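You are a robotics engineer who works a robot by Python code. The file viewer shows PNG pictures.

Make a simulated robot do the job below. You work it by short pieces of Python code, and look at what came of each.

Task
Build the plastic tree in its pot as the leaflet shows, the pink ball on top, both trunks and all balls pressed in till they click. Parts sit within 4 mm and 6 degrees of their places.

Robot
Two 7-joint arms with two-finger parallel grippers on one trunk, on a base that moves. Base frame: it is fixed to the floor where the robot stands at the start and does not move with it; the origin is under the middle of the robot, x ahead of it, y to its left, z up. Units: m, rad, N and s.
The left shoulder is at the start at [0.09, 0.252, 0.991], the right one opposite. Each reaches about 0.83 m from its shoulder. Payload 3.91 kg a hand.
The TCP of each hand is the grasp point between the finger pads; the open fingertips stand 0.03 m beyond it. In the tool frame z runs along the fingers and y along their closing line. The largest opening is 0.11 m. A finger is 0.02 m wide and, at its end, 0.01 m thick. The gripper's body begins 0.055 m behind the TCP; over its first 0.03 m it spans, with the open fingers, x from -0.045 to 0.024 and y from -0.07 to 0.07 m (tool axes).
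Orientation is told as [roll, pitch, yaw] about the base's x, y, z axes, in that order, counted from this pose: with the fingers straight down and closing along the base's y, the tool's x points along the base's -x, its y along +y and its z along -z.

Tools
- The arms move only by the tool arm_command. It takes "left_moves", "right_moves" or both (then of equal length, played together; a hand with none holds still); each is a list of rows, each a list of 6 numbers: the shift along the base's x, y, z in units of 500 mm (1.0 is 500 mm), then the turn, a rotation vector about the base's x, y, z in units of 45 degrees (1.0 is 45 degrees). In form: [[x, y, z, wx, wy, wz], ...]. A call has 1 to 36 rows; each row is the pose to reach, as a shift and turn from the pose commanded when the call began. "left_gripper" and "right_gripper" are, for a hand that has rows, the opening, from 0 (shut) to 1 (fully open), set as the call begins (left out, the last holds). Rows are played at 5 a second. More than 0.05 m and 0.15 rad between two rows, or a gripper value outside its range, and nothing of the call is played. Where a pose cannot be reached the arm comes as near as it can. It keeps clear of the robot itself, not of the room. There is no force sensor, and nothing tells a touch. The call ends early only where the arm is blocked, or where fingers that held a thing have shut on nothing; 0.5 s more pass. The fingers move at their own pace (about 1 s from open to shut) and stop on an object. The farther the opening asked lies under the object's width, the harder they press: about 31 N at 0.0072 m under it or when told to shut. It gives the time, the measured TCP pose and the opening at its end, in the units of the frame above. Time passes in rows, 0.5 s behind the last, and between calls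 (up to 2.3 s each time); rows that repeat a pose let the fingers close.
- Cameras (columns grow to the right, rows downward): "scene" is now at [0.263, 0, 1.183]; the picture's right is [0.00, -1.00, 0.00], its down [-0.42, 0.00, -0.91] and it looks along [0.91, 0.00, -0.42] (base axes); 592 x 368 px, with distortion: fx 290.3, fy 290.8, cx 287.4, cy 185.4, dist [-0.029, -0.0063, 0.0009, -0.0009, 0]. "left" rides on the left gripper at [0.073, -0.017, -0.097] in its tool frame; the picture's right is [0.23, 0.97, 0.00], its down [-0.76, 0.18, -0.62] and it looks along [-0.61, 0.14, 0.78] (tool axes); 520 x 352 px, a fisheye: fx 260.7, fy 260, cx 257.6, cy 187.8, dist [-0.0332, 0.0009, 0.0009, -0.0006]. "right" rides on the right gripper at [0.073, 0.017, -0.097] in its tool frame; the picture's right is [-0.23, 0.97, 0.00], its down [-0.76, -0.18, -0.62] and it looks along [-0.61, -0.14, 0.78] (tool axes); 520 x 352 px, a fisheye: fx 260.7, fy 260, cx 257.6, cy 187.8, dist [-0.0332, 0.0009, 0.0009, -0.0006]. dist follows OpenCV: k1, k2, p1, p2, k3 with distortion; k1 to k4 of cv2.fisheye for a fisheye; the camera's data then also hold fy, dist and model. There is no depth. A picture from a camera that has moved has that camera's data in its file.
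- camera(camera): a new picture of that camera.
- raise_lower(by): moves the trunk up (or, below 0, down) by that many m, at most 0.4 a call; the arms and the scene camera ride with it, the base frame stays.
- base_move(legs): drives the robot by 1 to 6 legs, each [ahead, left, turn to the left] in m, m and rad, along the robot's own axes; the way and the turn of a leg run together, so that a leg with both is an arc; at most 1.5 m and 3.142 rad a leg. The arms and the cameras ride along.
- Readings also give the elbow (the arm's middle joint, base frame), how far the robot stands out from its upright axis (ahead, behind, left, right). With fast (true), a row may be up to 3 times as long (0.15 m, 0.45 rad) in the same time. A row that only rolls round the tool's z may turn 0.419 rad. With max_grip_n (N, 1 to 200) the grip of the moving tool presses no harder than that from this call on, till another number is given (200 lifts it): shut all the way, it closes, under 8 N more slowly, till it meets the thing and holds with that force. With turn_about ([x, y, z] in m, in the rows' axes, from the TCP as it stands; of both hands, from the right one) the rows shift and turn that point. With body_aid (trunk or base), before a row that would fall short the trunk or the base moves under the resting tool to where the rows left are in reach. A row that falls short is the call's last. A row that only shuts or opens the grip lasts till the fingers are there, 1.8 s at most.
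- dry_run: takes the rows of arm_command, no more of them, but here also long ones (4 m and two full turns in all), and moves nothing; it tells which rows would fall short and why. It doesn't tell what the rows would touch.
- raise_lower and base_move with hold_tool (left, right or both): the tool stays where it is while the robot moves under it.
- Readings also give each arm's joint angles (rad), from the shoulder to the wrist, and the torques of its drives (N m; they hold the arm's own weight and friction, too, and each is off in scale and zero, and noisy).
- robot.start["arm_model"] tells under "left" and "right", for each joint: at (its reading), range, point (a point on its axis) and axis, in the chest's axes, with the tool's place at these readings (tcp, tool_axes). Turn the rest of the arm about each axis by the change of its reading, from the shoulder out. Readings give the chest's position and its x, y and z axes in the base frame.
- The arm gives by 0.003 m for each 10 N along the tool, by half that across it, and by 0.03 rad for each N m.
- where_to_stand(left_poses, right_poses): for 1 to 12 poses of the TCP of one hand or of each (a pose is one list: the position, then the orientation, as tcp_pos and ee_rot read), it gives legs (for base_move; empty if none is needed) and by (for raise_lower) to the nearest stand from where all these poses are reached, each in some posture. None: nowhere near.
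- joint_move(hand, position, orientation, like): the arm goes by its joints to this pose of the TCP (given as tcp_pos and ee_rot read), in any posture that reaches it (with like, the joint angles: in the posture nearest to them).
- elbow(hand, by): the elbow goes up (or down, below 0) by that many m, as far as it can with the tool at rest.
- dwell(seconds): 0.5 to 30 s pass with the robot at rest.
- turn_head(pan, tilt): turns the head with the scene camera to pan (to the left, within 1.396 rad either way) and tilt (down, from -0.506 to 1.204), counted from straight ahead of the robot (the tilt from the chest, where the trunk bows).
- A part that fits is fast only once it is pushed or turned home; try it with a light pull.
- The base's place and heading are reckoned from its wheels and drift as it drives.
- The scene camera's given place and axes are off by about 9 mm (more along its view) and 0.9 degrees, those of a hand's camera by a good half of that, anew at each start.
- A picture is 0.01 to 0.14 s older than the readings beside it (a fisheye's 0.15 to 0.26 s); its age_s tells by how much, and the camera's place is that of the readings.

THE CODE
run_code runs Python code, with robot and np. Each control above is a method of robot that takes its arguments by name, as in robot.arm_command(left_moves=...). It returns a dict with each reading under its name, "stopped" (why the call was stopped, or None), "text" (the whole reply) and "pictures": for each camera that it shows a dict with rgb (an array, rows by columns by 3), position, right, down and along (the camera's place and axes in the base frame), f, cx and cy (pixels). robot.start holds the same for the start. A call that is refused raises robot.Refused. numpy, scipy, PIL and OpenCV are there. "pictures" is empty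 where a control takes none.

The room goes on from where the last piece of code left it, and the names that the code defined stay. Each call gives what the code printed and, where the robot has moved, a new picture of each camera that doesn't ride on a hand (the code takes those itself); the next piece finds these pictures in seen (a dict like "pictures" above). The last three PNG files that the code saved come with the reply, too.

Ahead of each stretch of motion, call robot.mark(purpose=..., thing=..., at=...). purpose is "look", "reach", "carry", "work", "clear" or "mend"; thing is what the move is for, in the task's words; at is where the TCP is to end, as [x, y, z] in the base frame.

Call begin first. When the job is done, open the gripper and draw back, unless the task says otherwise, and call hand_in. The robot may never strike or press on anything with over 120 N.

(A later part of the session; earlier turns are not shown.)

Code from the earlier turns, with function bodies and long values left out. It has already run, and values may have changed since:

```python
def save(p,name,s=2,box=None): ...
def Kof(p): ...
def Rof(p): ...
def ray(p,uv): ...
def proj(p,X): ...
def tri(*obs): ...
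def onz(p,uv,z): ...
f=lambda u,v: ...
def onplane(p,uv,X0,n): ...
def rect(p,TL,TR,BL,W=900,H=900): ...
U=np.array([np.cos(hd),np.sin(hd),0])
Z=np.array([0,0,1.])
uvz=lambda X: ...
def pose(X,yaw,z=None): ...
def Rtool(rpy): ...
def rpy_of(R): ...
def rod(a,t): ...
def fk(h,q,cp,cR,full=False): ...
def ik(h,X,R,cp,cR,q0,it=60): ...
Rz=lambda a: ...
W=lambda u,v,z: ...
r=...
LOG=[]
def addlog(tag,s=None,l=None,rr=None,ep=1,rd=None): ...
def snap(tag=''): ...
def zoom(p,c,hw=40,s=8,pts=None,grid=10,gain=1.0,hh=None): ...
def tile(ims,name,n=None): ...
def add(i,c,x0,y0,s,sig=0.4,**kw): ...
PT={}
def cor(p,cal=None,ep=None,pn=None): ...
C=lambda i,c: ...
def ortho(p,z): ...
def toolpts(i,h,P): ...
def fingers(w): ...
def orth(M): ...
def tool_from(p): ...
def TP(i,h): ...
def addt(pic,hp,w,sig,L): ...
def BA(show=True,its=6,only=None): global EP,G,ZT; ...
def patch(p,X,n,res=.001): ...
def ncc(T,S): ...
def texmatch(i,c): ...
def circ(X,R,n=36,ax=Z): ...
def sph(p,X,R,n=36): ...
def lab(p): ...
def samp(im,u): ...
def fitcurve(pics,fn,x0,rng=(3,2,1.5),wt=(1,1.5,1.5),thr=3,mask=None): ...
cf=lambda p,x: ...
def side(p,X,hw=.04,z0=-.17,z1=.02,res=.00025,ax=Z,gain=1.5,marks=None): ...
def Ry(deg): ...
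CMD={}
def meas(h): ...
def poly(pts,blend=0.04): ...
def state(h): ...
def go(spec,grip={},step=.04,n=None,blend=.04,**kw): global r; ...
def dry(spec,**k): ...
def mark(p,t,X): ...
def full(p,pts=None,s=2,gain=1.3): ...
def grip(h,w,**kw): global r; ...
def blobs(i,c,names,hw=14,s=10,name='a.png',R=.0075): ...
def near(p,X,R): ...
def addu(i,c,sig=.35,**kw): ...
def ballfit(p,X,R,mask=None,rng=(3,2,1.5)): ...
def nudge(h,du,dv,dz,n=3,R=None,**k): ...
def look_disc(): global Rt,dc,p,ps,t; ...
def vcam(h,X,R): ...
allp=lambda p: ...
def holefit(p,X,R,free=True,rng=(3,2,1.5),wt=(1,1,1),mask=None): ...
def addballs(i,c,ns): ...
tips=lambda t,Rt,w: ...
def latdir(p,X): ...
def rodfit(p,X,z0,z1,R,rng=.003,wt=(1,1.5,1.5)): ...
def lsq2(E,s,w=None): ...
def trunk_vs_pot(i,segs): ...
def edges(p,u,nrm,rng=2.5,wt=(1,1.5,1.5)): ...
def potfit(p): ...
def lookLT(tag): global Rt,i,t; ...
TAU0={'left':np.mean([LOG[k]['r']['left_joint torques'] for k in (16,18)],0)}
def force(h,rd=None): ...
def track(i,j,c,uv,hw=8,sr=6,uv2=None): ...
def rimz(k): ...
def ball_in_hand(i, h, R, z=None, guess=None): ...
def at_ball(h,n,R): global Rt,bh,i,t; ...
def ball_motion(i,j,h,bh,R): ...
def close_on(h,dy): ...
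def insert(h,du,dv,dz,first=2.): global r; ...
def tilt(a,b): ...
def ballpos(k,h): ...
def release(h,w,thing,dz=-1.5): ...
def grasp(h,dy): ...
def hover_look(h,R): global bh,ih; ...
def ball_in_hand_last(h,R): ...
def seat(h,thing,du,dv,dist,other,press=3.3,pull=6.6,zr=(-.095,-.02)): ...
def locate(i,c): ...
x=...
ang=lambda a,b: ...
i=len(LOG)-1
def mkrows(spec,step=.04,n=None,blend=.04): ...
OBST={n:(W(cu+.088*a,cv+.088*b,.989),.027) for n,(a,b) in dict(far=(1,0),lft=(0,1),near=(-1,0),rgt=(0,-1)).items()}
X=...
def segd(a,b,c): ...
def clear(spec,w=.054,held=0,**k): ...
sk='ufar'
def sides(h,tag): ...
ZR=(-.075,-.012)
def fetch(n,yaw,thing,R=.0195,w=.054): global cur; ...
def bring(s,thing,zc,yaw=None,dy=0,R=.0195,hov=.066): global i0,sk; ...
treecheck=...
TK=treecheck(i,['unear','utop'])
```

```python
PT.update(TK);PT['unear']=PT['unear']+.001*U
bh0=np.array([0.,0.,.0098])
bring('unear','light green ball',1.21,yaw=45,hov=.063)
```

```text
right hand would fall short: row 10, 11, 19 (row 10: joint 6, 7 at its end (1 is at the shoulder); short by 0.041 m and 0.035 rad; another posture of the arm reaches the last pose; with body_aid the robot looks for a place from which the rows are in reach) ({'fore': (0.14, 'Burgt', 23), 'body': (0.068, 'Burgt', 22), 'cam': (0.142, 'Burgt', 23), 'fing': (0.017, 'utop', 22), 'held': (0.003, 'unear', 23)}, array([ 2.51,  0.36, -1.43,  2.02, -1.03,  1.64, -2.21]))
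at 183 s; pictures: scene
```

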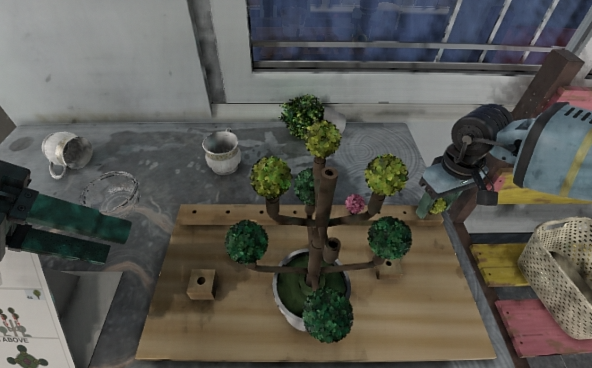

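```python
c0=CMD['right'][0];end=PT['unear']+.063*Z+W(.0008,.0006,0)
for yaw in [45,55,35,62]:
    spec={'right':([c0+.1*Z,W(.63,.16,1.17),np.r_[end[:2],1.175],end],Ry(yaw),(.4,.9))}
    o=dry(spec,blend=.06);cl=clear(spec,.038,.057,blend=.06);print(yaw,o,cl)
    if o.startswith('every'): break
OB2=OBST;OBST={k:v for k,v in OBST.items() if not k.startswith('unear')};cl=clear(spec,.038,.057,blend=.06);print(cl);OBST=OB2
if o.startswith('every') and min(v[0] for v in cl[0].values())>.014:
    grasp('right',0);mark('carry','light green ball',PT[sk]+.04*Z);go(spec,blend=.06);hover_look('right',.0195)
```

```text
45 every row is in reach ({'fore': (0.137, 'Burgt', 8), 'body': (0.053, 'Burgt', 10), 'cam': (0.128, 'Burgt', 8), 'fing': (0.017, 'utop', 18), 'held': (0.003, 'unear', 19)}, array([ 2.52,  0.36, -1.43,  2.02, -1.03,  1.64, -2.21]))
({'fore': (0.137, 'Burgt', 8), 'body': (0.053, 'Burgt', 10), 'cam': (0.128, 'Burgt', 8), 'fing': (0.017, 'utop', 18), 'held': (0.022, 'Burgt', 14)}, array([ 2.52,  0.36, -1.43,  2.02, -1.03,  1.64, -2.21]))
right uvz [0.8552 0.0161 0.8212] cmd-meas mm [2.3 0.8 1. ] rot deg [ 0.06  0.17 20.05] w 0.0361 q [1.908, 0.78, -1.752, 1.398, -1.616, 1.29, -2.855] tau [17.56, 0.73, 7.72, -1.12, -0.05, -0.14, -0.16]
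right uvz [0.6089 0.2958 1.1334] cmd-meas mm [ 2.5 -1.7  1.1] rot deg [-0.11  0.11 45.03] w 0.0361 q [2.517, 0.358, -1.431, 2.028, -1.03, 1.637, -2.203] tau [12.82, 0.79, 6.93, -4.88, -0.01, -0.11, -0.18]
snap 78 tmp
ball moved in hand mm [ 0.05 -0.74 -4.  ] deg [ 2.81 -4.23  2.24] res 1.41
snap 78 tmp
silhouette [-1.7956 -1.2448  9.8   ] 0.020065741213148133
bh [ 0.0486 -0.7375  5.7978]
snap 78 hover unear
ball [0.6105 0.2969 1.1299] socket-ball [  0.1325  -3.364  -58.3679]
left e [-0.97 -0.25]  right e [ 0.53 -0.85]  scene e [-0.27 -0.96]
at 188 s; pictures: scene, b.png
```

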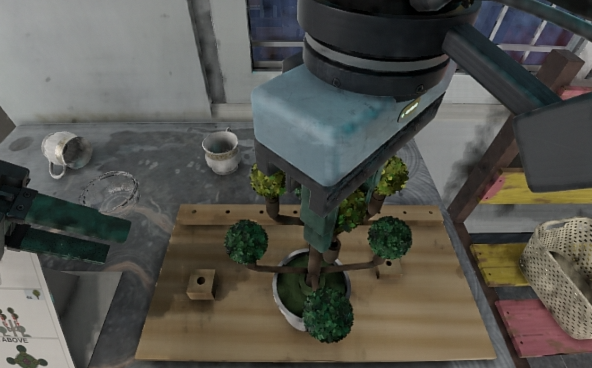

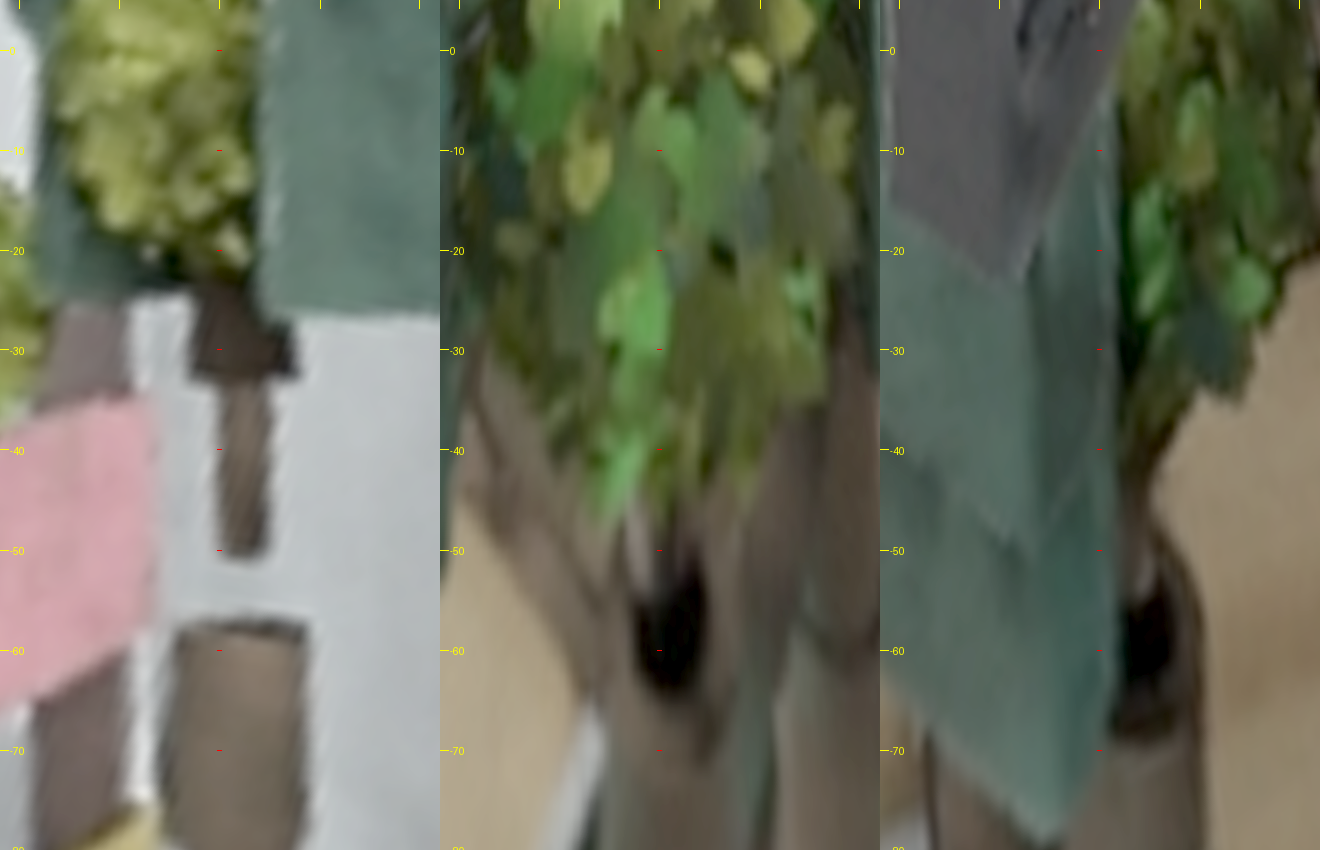

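```python
bh=np.array([-.001,-.0005,.0098]);seat('right','light green ball',.5,-1.2,24.8,'left',press=6.5,pull=9.2,zr=ZR)
```

```text
right uvz [0.6094 0.2925 1.1121] cmd-meas mm [2.6 0.4 0.6] rot deg [ 0.11  0.11 45.03] w 0.0361 q [2.492, 0.374, -1.468, 2.075, -1.07, 1.595, -2.194] tau [12.72, 1.73, 6.59, -4.24, -0.18, 0.22, -0.14]
force on hand (u,v,z) [-1.   1.8  0.6]
snap 79 in
went down 21.3
right uvz [0.6074 0.2932 1.1091] cmd-meas mm [ 4.6 -0.3 -5.9] rot deg [ 0.    0.11 45.09] w 0.0361 q [2.485, 0.372, -1.47, 2.079, -1.077, 1.592, -2.19] tau [7.9, 0.18, 1.87, -2.16, -0.5, 0.03, -0.1]
force on hand (u,v,z) [-2.4  0.5 18.3]
snap 80 press
right uvz [0.6086 0.2928 1.1098] cmd-meas mm [3.4 0.2 2.6] rot deg [ 0.17  0.23 45.15] w 0.0361 q [2.484, 0.374, -1.464, 2.077, -1.073, 1.597, -2.192] tau [14.04, 1.01, 7.53, -5.01, -0.12, 0.22, -0.07]
force on hand (u,v,z) [-0.6  1.5 -3. ]
snap 81 pull
at 192 s; pictures: scene, b.png
```

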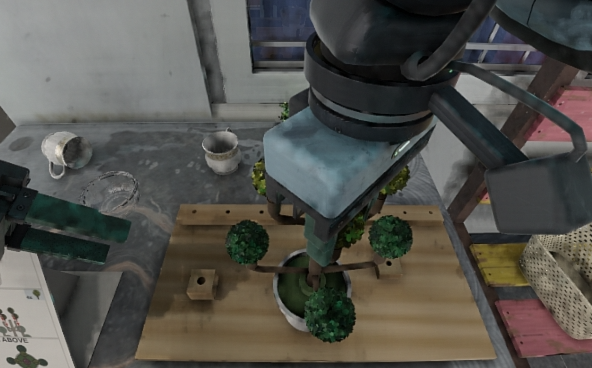

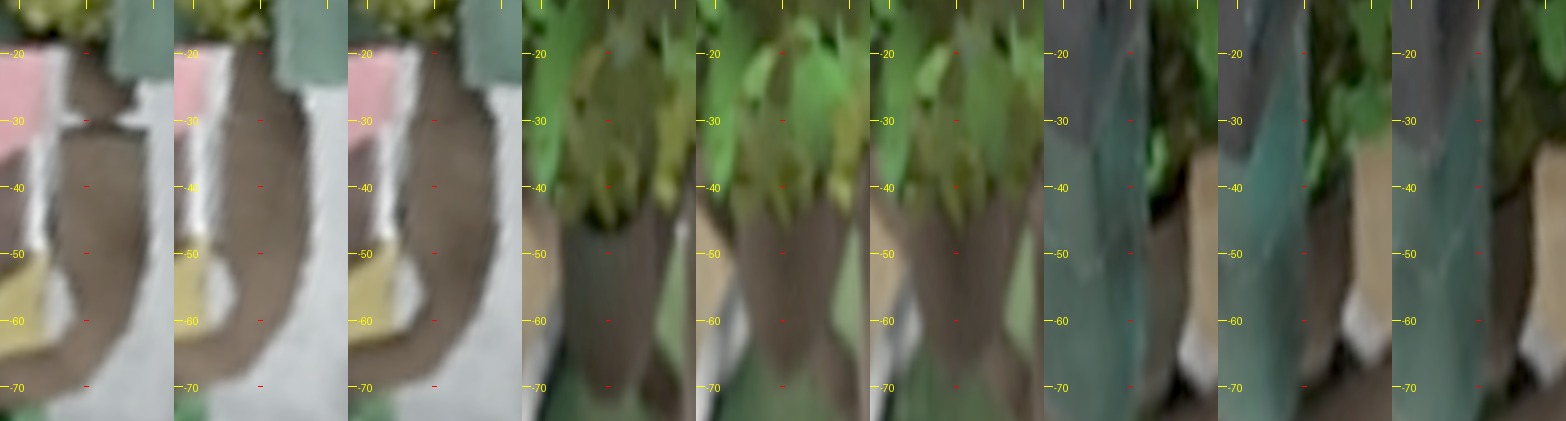

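```python
tg=PT['b5']+.0095*Z+W(.002,.0013,0);c0=CMD['right'][0]-.0025*Z
spec={'right':([c0+.09*Z,np.r_[tg[:2],1.15],tg],Ry(40),(.12,.55))}
o=dry(spec,blend=.045);cl=clear(spec,.056,blend=.045);print(o,cl)
if o.startswith('every') and min(v[0] for v in cl[0].values())>.011:
    OBST['B'+sk]=(PT[sk]+.03*Z,.02)
    release('right',.056,'light green ball',-2.5)
    cur='b5';mark('reach','pink ball',tg);go(spec,blend=.045);at_ball('right',cur,.0203)
    TK=treecheck(i,['utop'])
```

```text
every row is in reach ({'fore': (0.063, 'far', 18), 'body': (0.05, 'Burgt', 0), 'cam': (0.076, 'rgt', 16), 'fing': (0.012, 'Burgt', 1)}, array([ 1.92,  0.42, -1.76,  1.34, -1.62,  1.31, -2.9 ]))
right uvz [0.6093 0.2929 1.1085] cmd-meas mm [2.7 0.  1.4] rot deg [ 0.06  0.17 45.09] w 0.056 q [2.482, 0.374, -1.466, 2.079, -1.077, 1.595, -2.19] tau [12.99, 0.4, 6.92, -4.54, -0.05, -0.15, -0.13]
right uvz [0.8558 0.189  0.8226] cmd-meas mm [3.  2.2 0.3] rot deg [-0.11 -0.06 39.88] w 0.056 q [1.902, 0.431, -1.747, 1.349, -1.641, 1.318, -2.897] tau [19.18, -0.59, 7.89, -1.24, -0.09, -0.18, -0.11]
snap 82 at b5
(array([0.0011, 0.0005, 0.0077]), 0.0203, np.float64(0.68))
ball in tool mm [-0.1599  0.2767  9.6163] 0.020687448299010796 0.63 by readings [-0.527   1.9606  9.6145]
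(42, array([-0.2, -0.1,  0. , -0.1,  0.5, -0.3]))
pot [0.6623 0.2949 0.8608]
utop [0.6634 0.2954 1.1065] [-0.8994 -0.3664  0.    ] 0.25
at 197 s; pictures: scene, a.png, c.png
```

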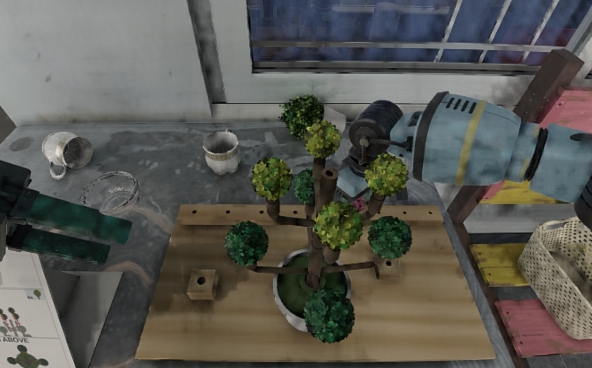

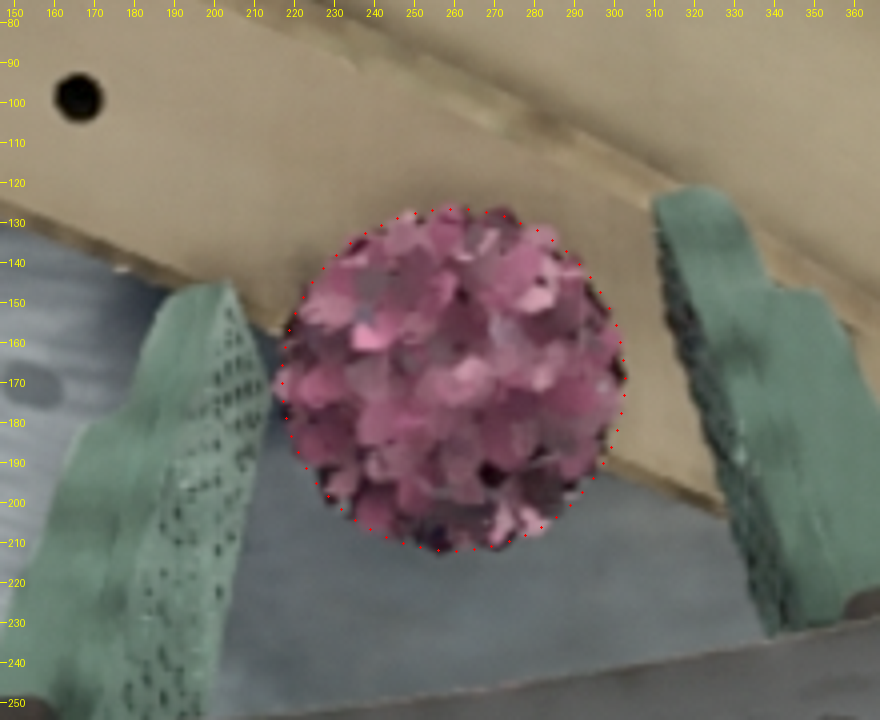

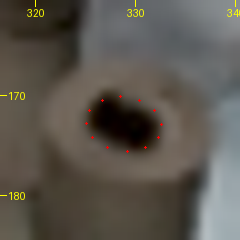

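```python
PT.update(TK);sk='utop';i0=i;bh0=np.array([0,.0003,.0096])
c0=CMD['right'][0];end=PT[sk]+.067*Z+W(.0012,.0003,0)
spec={'right':([c0+.27*Z,W(.76,.245,1.205),np.r_[end[:2],1.205],end],None)}
o=dry(spec,blend=.06)
OB2=OBST;OBST={k:v for k,v in OBST.items() if not k.startswith('utop')};cl=clear(spec,.04,.06,blend=.06);print(o,cl);OBST=OB2
if o.startswith('every') and min(v[0] for v in cl[0].values())>.014:
    grasp('right',0);mark('carry','pink ball',PT[sk]+.04*Z);go(spec,blend=.06)
    TAU0['right']=np.array(r['right_joint torques']);bh=bh0;sides('right','hover top')
```

```text
every row is in reach ({'fore': (0.064, 'far', 0), 'body': (0.05, 'far', 1), 'cam': (0.076, 'rgt', 2), 'fing': (0.029, 'Bulft', 17), 'held': (0.026, 'Bufar', 13)}, array([ 2.52,  0.33, -1.41,  1.79, -1.05,  1.76, -2.29]))
right uvz [0.8559 0.1891 0.8225] cmd-meas mm [2.9 2.  0.4] rot deg [-0.11 -0.17 39.88] w 0.0382 q [1.902, 0.431, -1.745, 1.347, -1.642, 1.318, -2.897] tau [19.48, 0.05, 7.83, -1.02, -0.03, -0.13, -0.14]
right uvz [0.6624 0.2933 1.1735] cmd-meas mm [2.2 2.4 0. ] rot deg [-0.11 -0.17 39.88] w 0.0382 q [2.538, 0.349, -1.433, 1.805, -1.035, 1.742, -2.297] tau [13.71, 1.66, 6.86, -4.27, -0.13, -0.26, -0.14]
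snap 83 hover top
ball [0.6635 0.293  1.163 ] socket-ball [ -0.0146   2.3444 -56.4527]
left e [-0.92 -0.4 ]  right e [ 0.47 -0.88]  scene e [-0.22 -0.98]
at 202 s; pictures: scene, b.png
```

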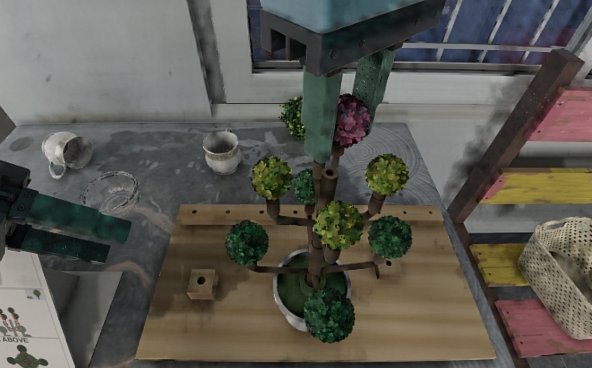

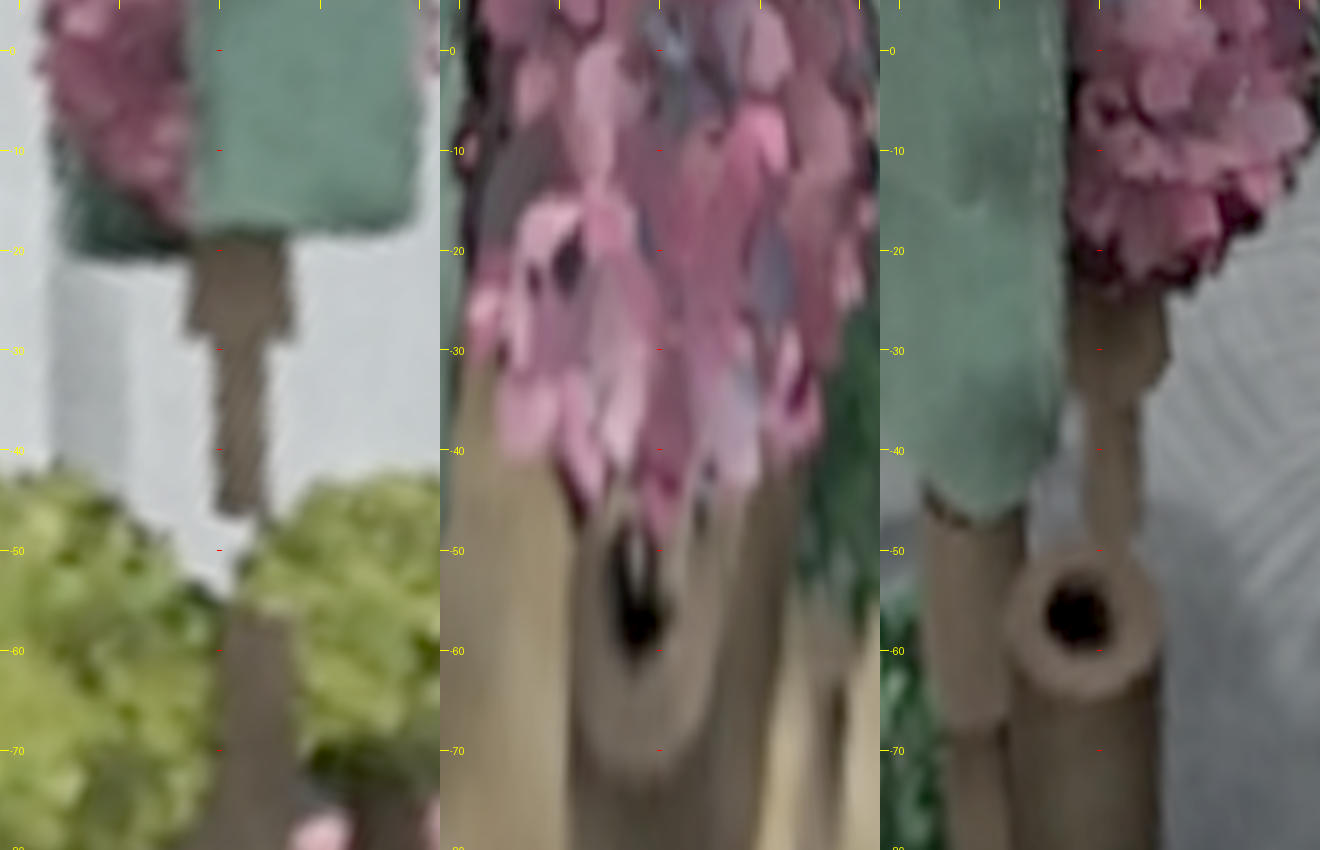

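```python
nudge('right',1.2,1.9,-5,n=2)
TAU0['right']=np.mean([r['right_joint torques'],TAU0['right']],0)
sides('right','hover2')
```

```text
right uvz [0.6626 0.2955 1.1678] cmd-meas mm [3.3 2.1 0.7] rot deg [-0.11 -0.06 39.88] w 0.0382 q [2.531, 0.34, -1.436, 1.808, -1.042, 1.735, -2.292] tau [14.03, 1.04, 7.12, -4.64, -0.06, -0.2, -0.17]
snap 84 hover2
ball [0.6647 0.2958 1.1603] socket-ball [ -1.2303  -0.4571 -53.7904]
left e [-0.92 -0.4 ]  right e [ 0.47 -0.88]  scene e [-0.2  -0.98]
at 203 s; pictures: scene, b.png
```

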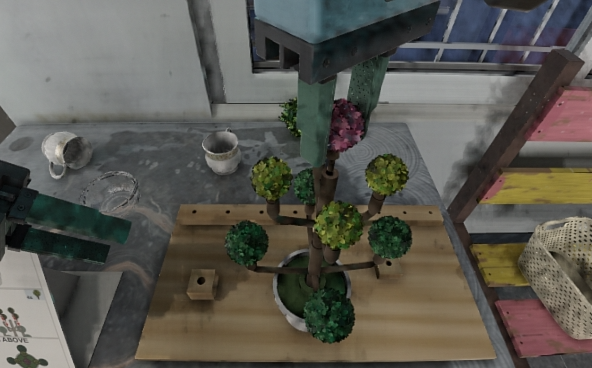

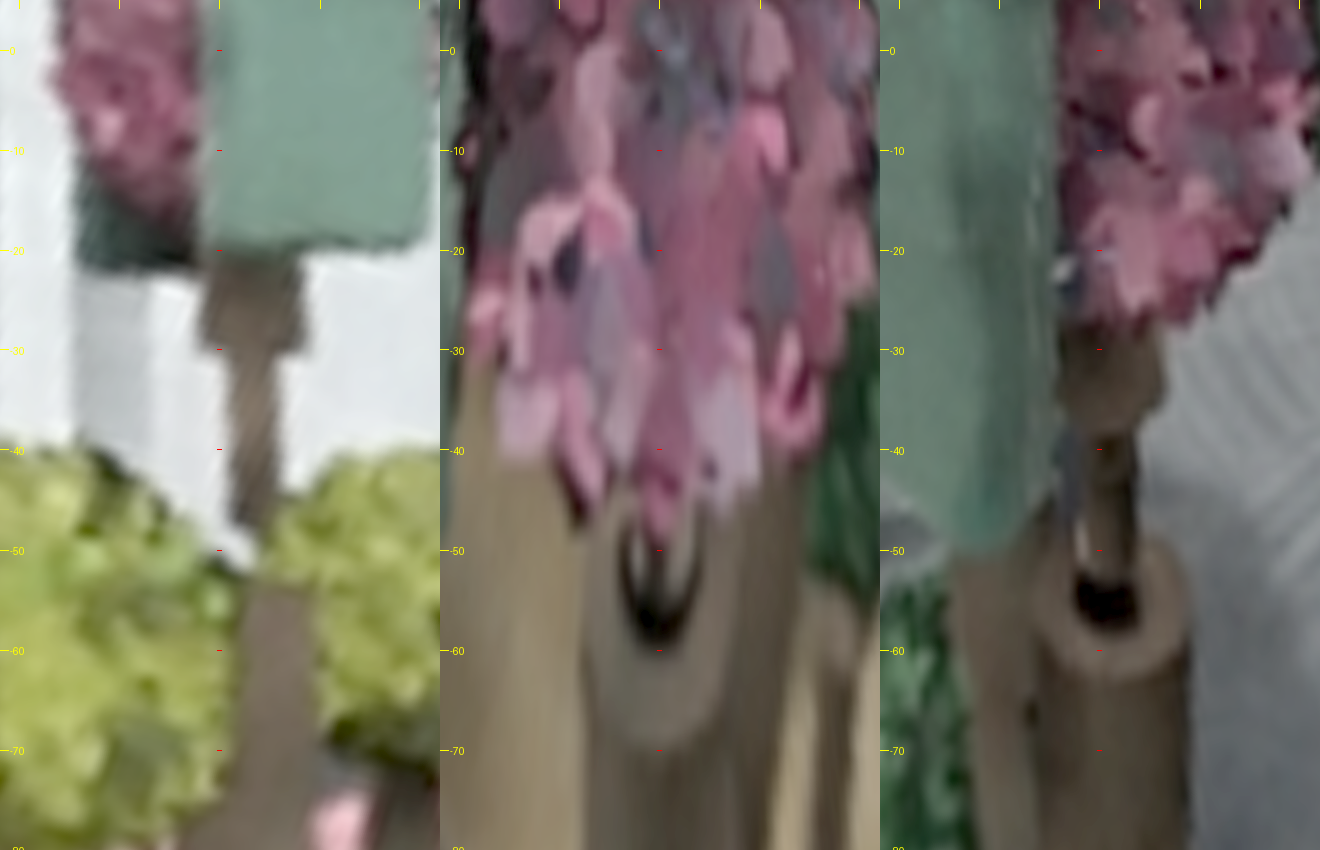

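```python
p=C(i,'left');side(p,X,.03,-.2,-.01,res=.0002).save('b.png')
print(np.array(rodfit(p,X+.0033*latdir(p,X),-.043,-.033,.0027,.002))*1000,[np.array(rodfit(p,X+.003*latdir(p,X),a,b,.0075,.0025))*1000 for a,b in [(-.1,-.085),(-.12,-.1),(-.17,-.15)]])
```

```text
[0.1 5.4] [array([-0.75, 14.9 ]), array([-0.7, 14.8]), array([-0.5, 14.8])]
at 203 s; pictures: b.png
```

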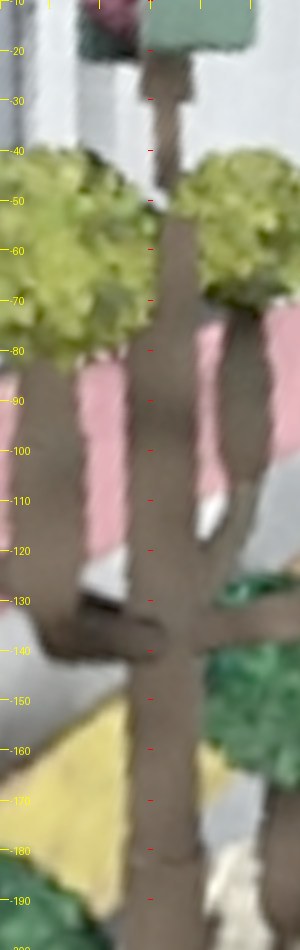

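```python
seat('right','pink ball',.7,-.4,23.2,'left',press=7,pull=9.7,zr=ZR)
```

```text
right uvz [0.6637 0.2957 1.1483] cmd-meas mm [2.8 1.4 0. ] rot deg [-0.23 -0.06 39.88] w 0.0382 q [2.498, 0.346, -1.452, 1.843, -1.077, 1.707, -2.276] tau [14.39, 0.32, 7.33, -4.19, 0.02, -0.36, -0.13]
force on hand (u,v,z) [ 0.8 -0.9 -0.6]
snap 85 in
went down 19.5
right uvz [0.6635 0.2942 1.1454] cmd-meas mm [ 3.1  3.  -7.1] rot deg [-0.06 -0.17 39.88] w 0.0382 q [2.489, 0.349, -1.452, 1.852, -1.086, 1.702, -2.274] tau [6.91, -1.37, 1.68, -0.9, 0.12, -0.79, -0.1]
force on hand (u,v,z) [ 1.2 -2.9 20.8]
snap 86 press
right uvz [0.6639 0.2946 1.1455] cmd-meas mm [2.7 2.5 2.5] rot deg [-0.06 -0.06 39.88] w 0.0382 q [2.505, 0.349, -1.466, 1.848, -1.073, 1.693, -2.281] tau [15.26, 0.69, 7.96, -4.69, -0.11, -0.42, -0.1]
force on hand (u,v,z) [ 0.1 -1.2 -3. ]
snap 87 pull
at 206 s; pictures: scene, b.png
```

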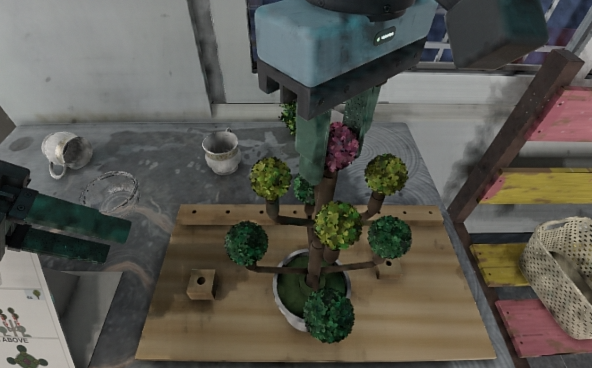

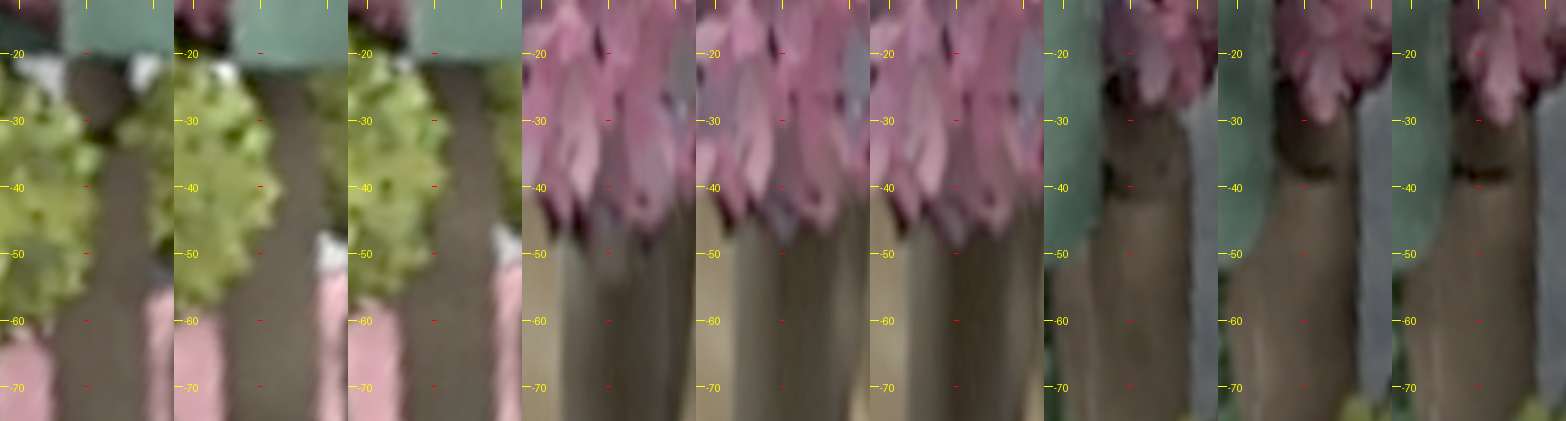

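```python
release('right',.06,'pink ball',-2.5)
c0=CMD['right'][0];end=W(.64,.09,1.19)
spec={'right':([c0+.08*Z,end],None)};print(dry(spec,blend=.02))
mark('clear','pink ball',end);go(spec,blend=.02)
d=snap('final');i=len(LOG)-1
for c in ['scene','left','right']: print(locate(i,c))
for c in ['left','right']: full(C(i,c),s=2).save(c+'.png')
ctr=potfit(C(i,'scene'))[0];print('pot',uvz(ctr))
tile([side(C(i,c),np.r_[ctr[:2],1.16],.13,-.42,.02,res=.0005) for c in ['left','right','scene']],'b.png')
FB={}
for tier,rad,z,R,wt in [('dark',.088,.989,.026,(0,2,-.5)),('light',.0542,1.0995,.0192,(0,.8,-1.6))]:
    for n,(a,b) in dict(far=(1,0),lft=(0,1),near=(-1,0),rgt=(0,-1)).items():
        x,e=fitcurve([C(i,'scene')],lambda p,x:sph(p,np.r_[x,z],R,90),(ctr+Rz(.025)@W(rad*a,rad*b,0))[:2],rng=(5,3,2),wt={'out':wt});FB[tier,n]=np.r_[x,z];print(tier,n,1000*uvz(FB[tier,n]-ctr),e)
    print(tier,'heading',ang(FB[tier,'lft'],FB[tier,'rgt'])-90)
x,e=fitcurve([C(i,'scene'),C(i,'left')],lambda p,x:sph(p,x,.0203,90),np.r_[ctr[:2],1.136],rng=(5,3,2),wt={'out':(0,-2,0)});print('pink',1000*uvz(x-ctr),x[2])
```

```text
right uvz [0.6646 0.2964 1.1447] cmd-meas mm [2.  0.8 0.8] rot deg [-0.06 -0.06 39.88] w 0.06 q [2.499, 0.349, -1.468, 1.848, -1.079, 1.689, -2.281] tau [14.16, 0.63, 7.34, -4.2, -0.02, -0.16, -0.16]
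every row is in reach
right uvz [0.6373 0.0894 1.1883] cmd-meas mm [2.7 0.6 1.7] rot deg [ 0.   -0.17 39.88] w 0.06 q [2.532, 0.935, -1.335, 2.073, -0.972, 1.95, -2.545] tau [11.01, -3.71, 6.06, -4.58, 0.0, -0.06, -0.11]
snap 88 final
(49, array([-0.1, -0.2, -0.2, -0.3,  0.5, -0.6]))
(18, array([-0.2, -0.1,  2. , -2.1, -0.6, -0.1]))
Traceback (most recent call last):
  File "code94", line 7, in <module>
    for c in ['scene','left','right']: print(locate(i,c))
                                             ~~~~~~^^^^^
  File "code58", line 13, in locate
    o=least_squares(lambda x:np.r_[((proj(cor(LOG[i][c],pn=x),P)-uv)/.3).ravel(),x/PNS/1.5],np.zeros(6),loss='soft_l1',x_scale=.001);PN[(i,c)]=o.x
  File "code58", line 13, in <lambda>
    o=least_squares(lambda x:np.r_[((proj(cor(LOG[i][c],pn=x),P)-uv)/.3).ravel(),x/PNS/1.5],np.zeros(6),loss='soft_l1',x_scale=.001);PN[(i,c)]=o.x
                                     ~~~~~~~~~~~~~~~~~~~~~~~~~~~^~~
ValueError: operands could not be broadcast together with shapes (0,2) (0,)
at 210 s; pictures: scene
```

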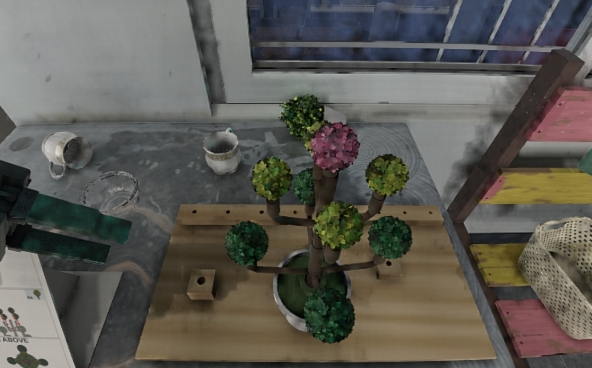

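```python
for c in ['left','right']: full(C(i,c),s=2).save(c+'.png')
ctr=potfit(C(i,'scene'))[0];print('pot',uvz(ctr),uvz(potfit(C(i,'left'))[0]))
tile([side(C(i,c),np.r_[ctr[:2],1.16],.13,-.42,.02,res=.00045) for c in ['left','right']],'b.png')
FB={}
for tier,rad,z,R,wt in [('dark',.088,.989,.026,(0,2,-.5)),('light',.0542,1.0995,.0192,(0,.8,-1.6))]:
    for n,(a,b) in dict(lft=(0,1),near=(-1,0),rgt=(0,-1)).items():
        x,e=fitcurve([C(i,'scene')],lambda p,x:sph(p,np.r_[x,z],R,90),(ctr+Rz(.025)@W(rad*a,rad*b,0))[:2],rng=(5,3,2),wt={'out':wt});FB[tier,n]=np.r_[x,z];print(tier,n,1000*uvz(FB[tier,n]-ctr),e)
    print(tier,'heading',ang(FB[tier,'lft'],FB[tier,'rgt'])-90)
x,e=fitcurve([C(i,'scene'),C(i,'left')],lambda p,x:sph(p,x,.0203,90),np.r_[ctr[:2],1.136],rng=(5,3,2),wt={'out':(0,-2,0)});print('pink',1000*uvz(x-ctr),x[2])
p=C(i,'left');c2=potfit(p)[0];H=holefit(p,np.r_[c2[:2],.8737],.0202,free=False)[0];print('hub lateral',1000*(H-c2)@latdir(p,c2))
```

```text
pot [0.6623 0.2947 0.8608] [0.6634 0.2958 0.8608]
dark lft [ -3.972   88.2471 128.2   ] 0.39
dark near [-86.9188  -3.8477 128.2   ] 0.5
dark rgt [  4.4902 -87.6761 128.2   ] 0.31
dark heading 2.7539114320589135
light lft [  1.3558  53.6887 238.7   ] 0.45
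light near [-50.4945  -3.0327 238.7   ] 0.65
light rgt [  5.6495 -55.637  238.7   ] 0.35
light heading 2.249089137907177
pink [  2.5493  -0.3501 276.175 ] 1.1369749994592202
hub lateral 0.33551873470457266
at 210 s; pictures: left.png, right.png, b.png
```

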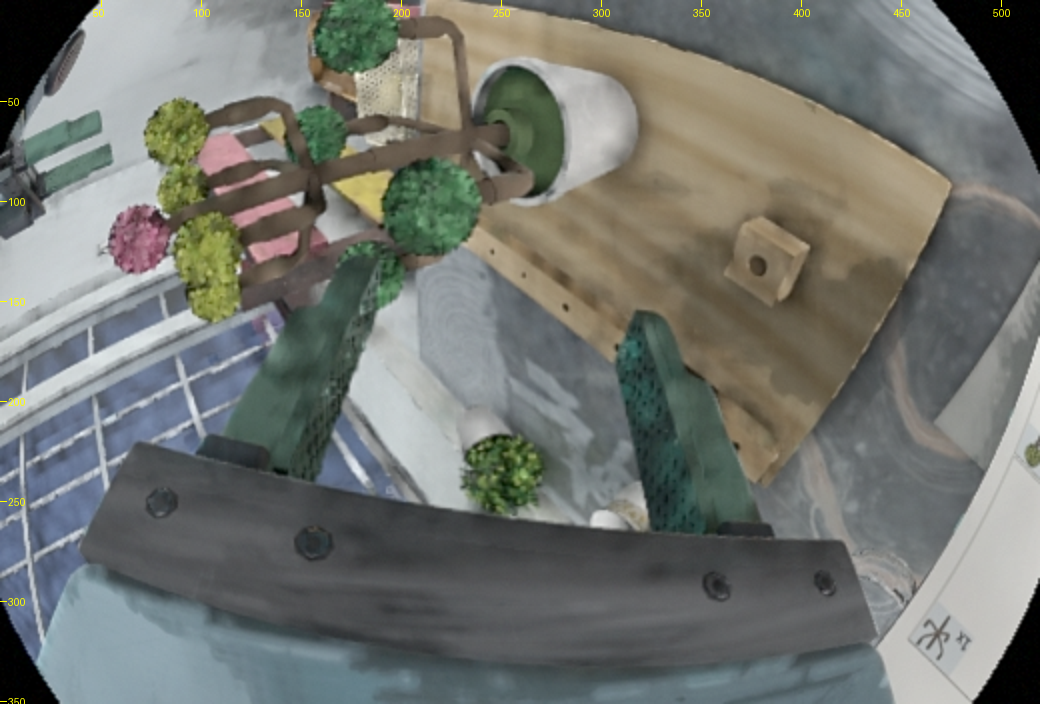

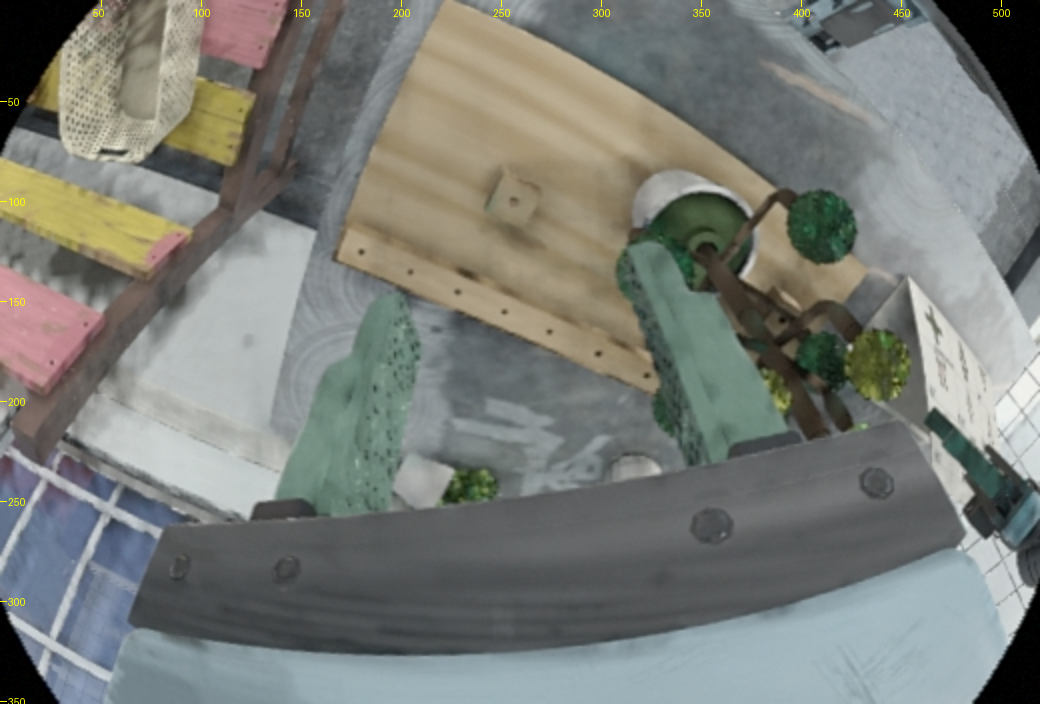

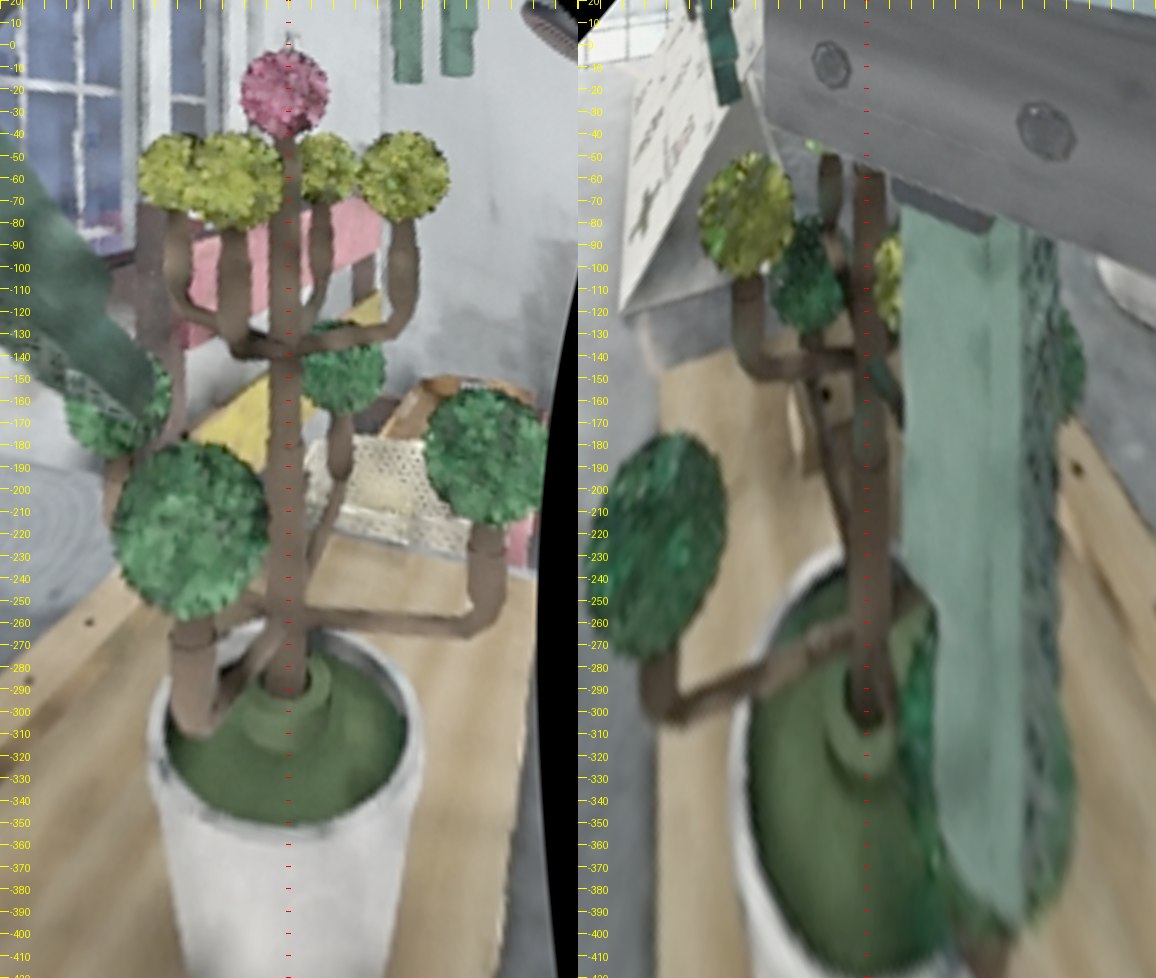

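Request:
hand_in()

```text
Handed in.
```

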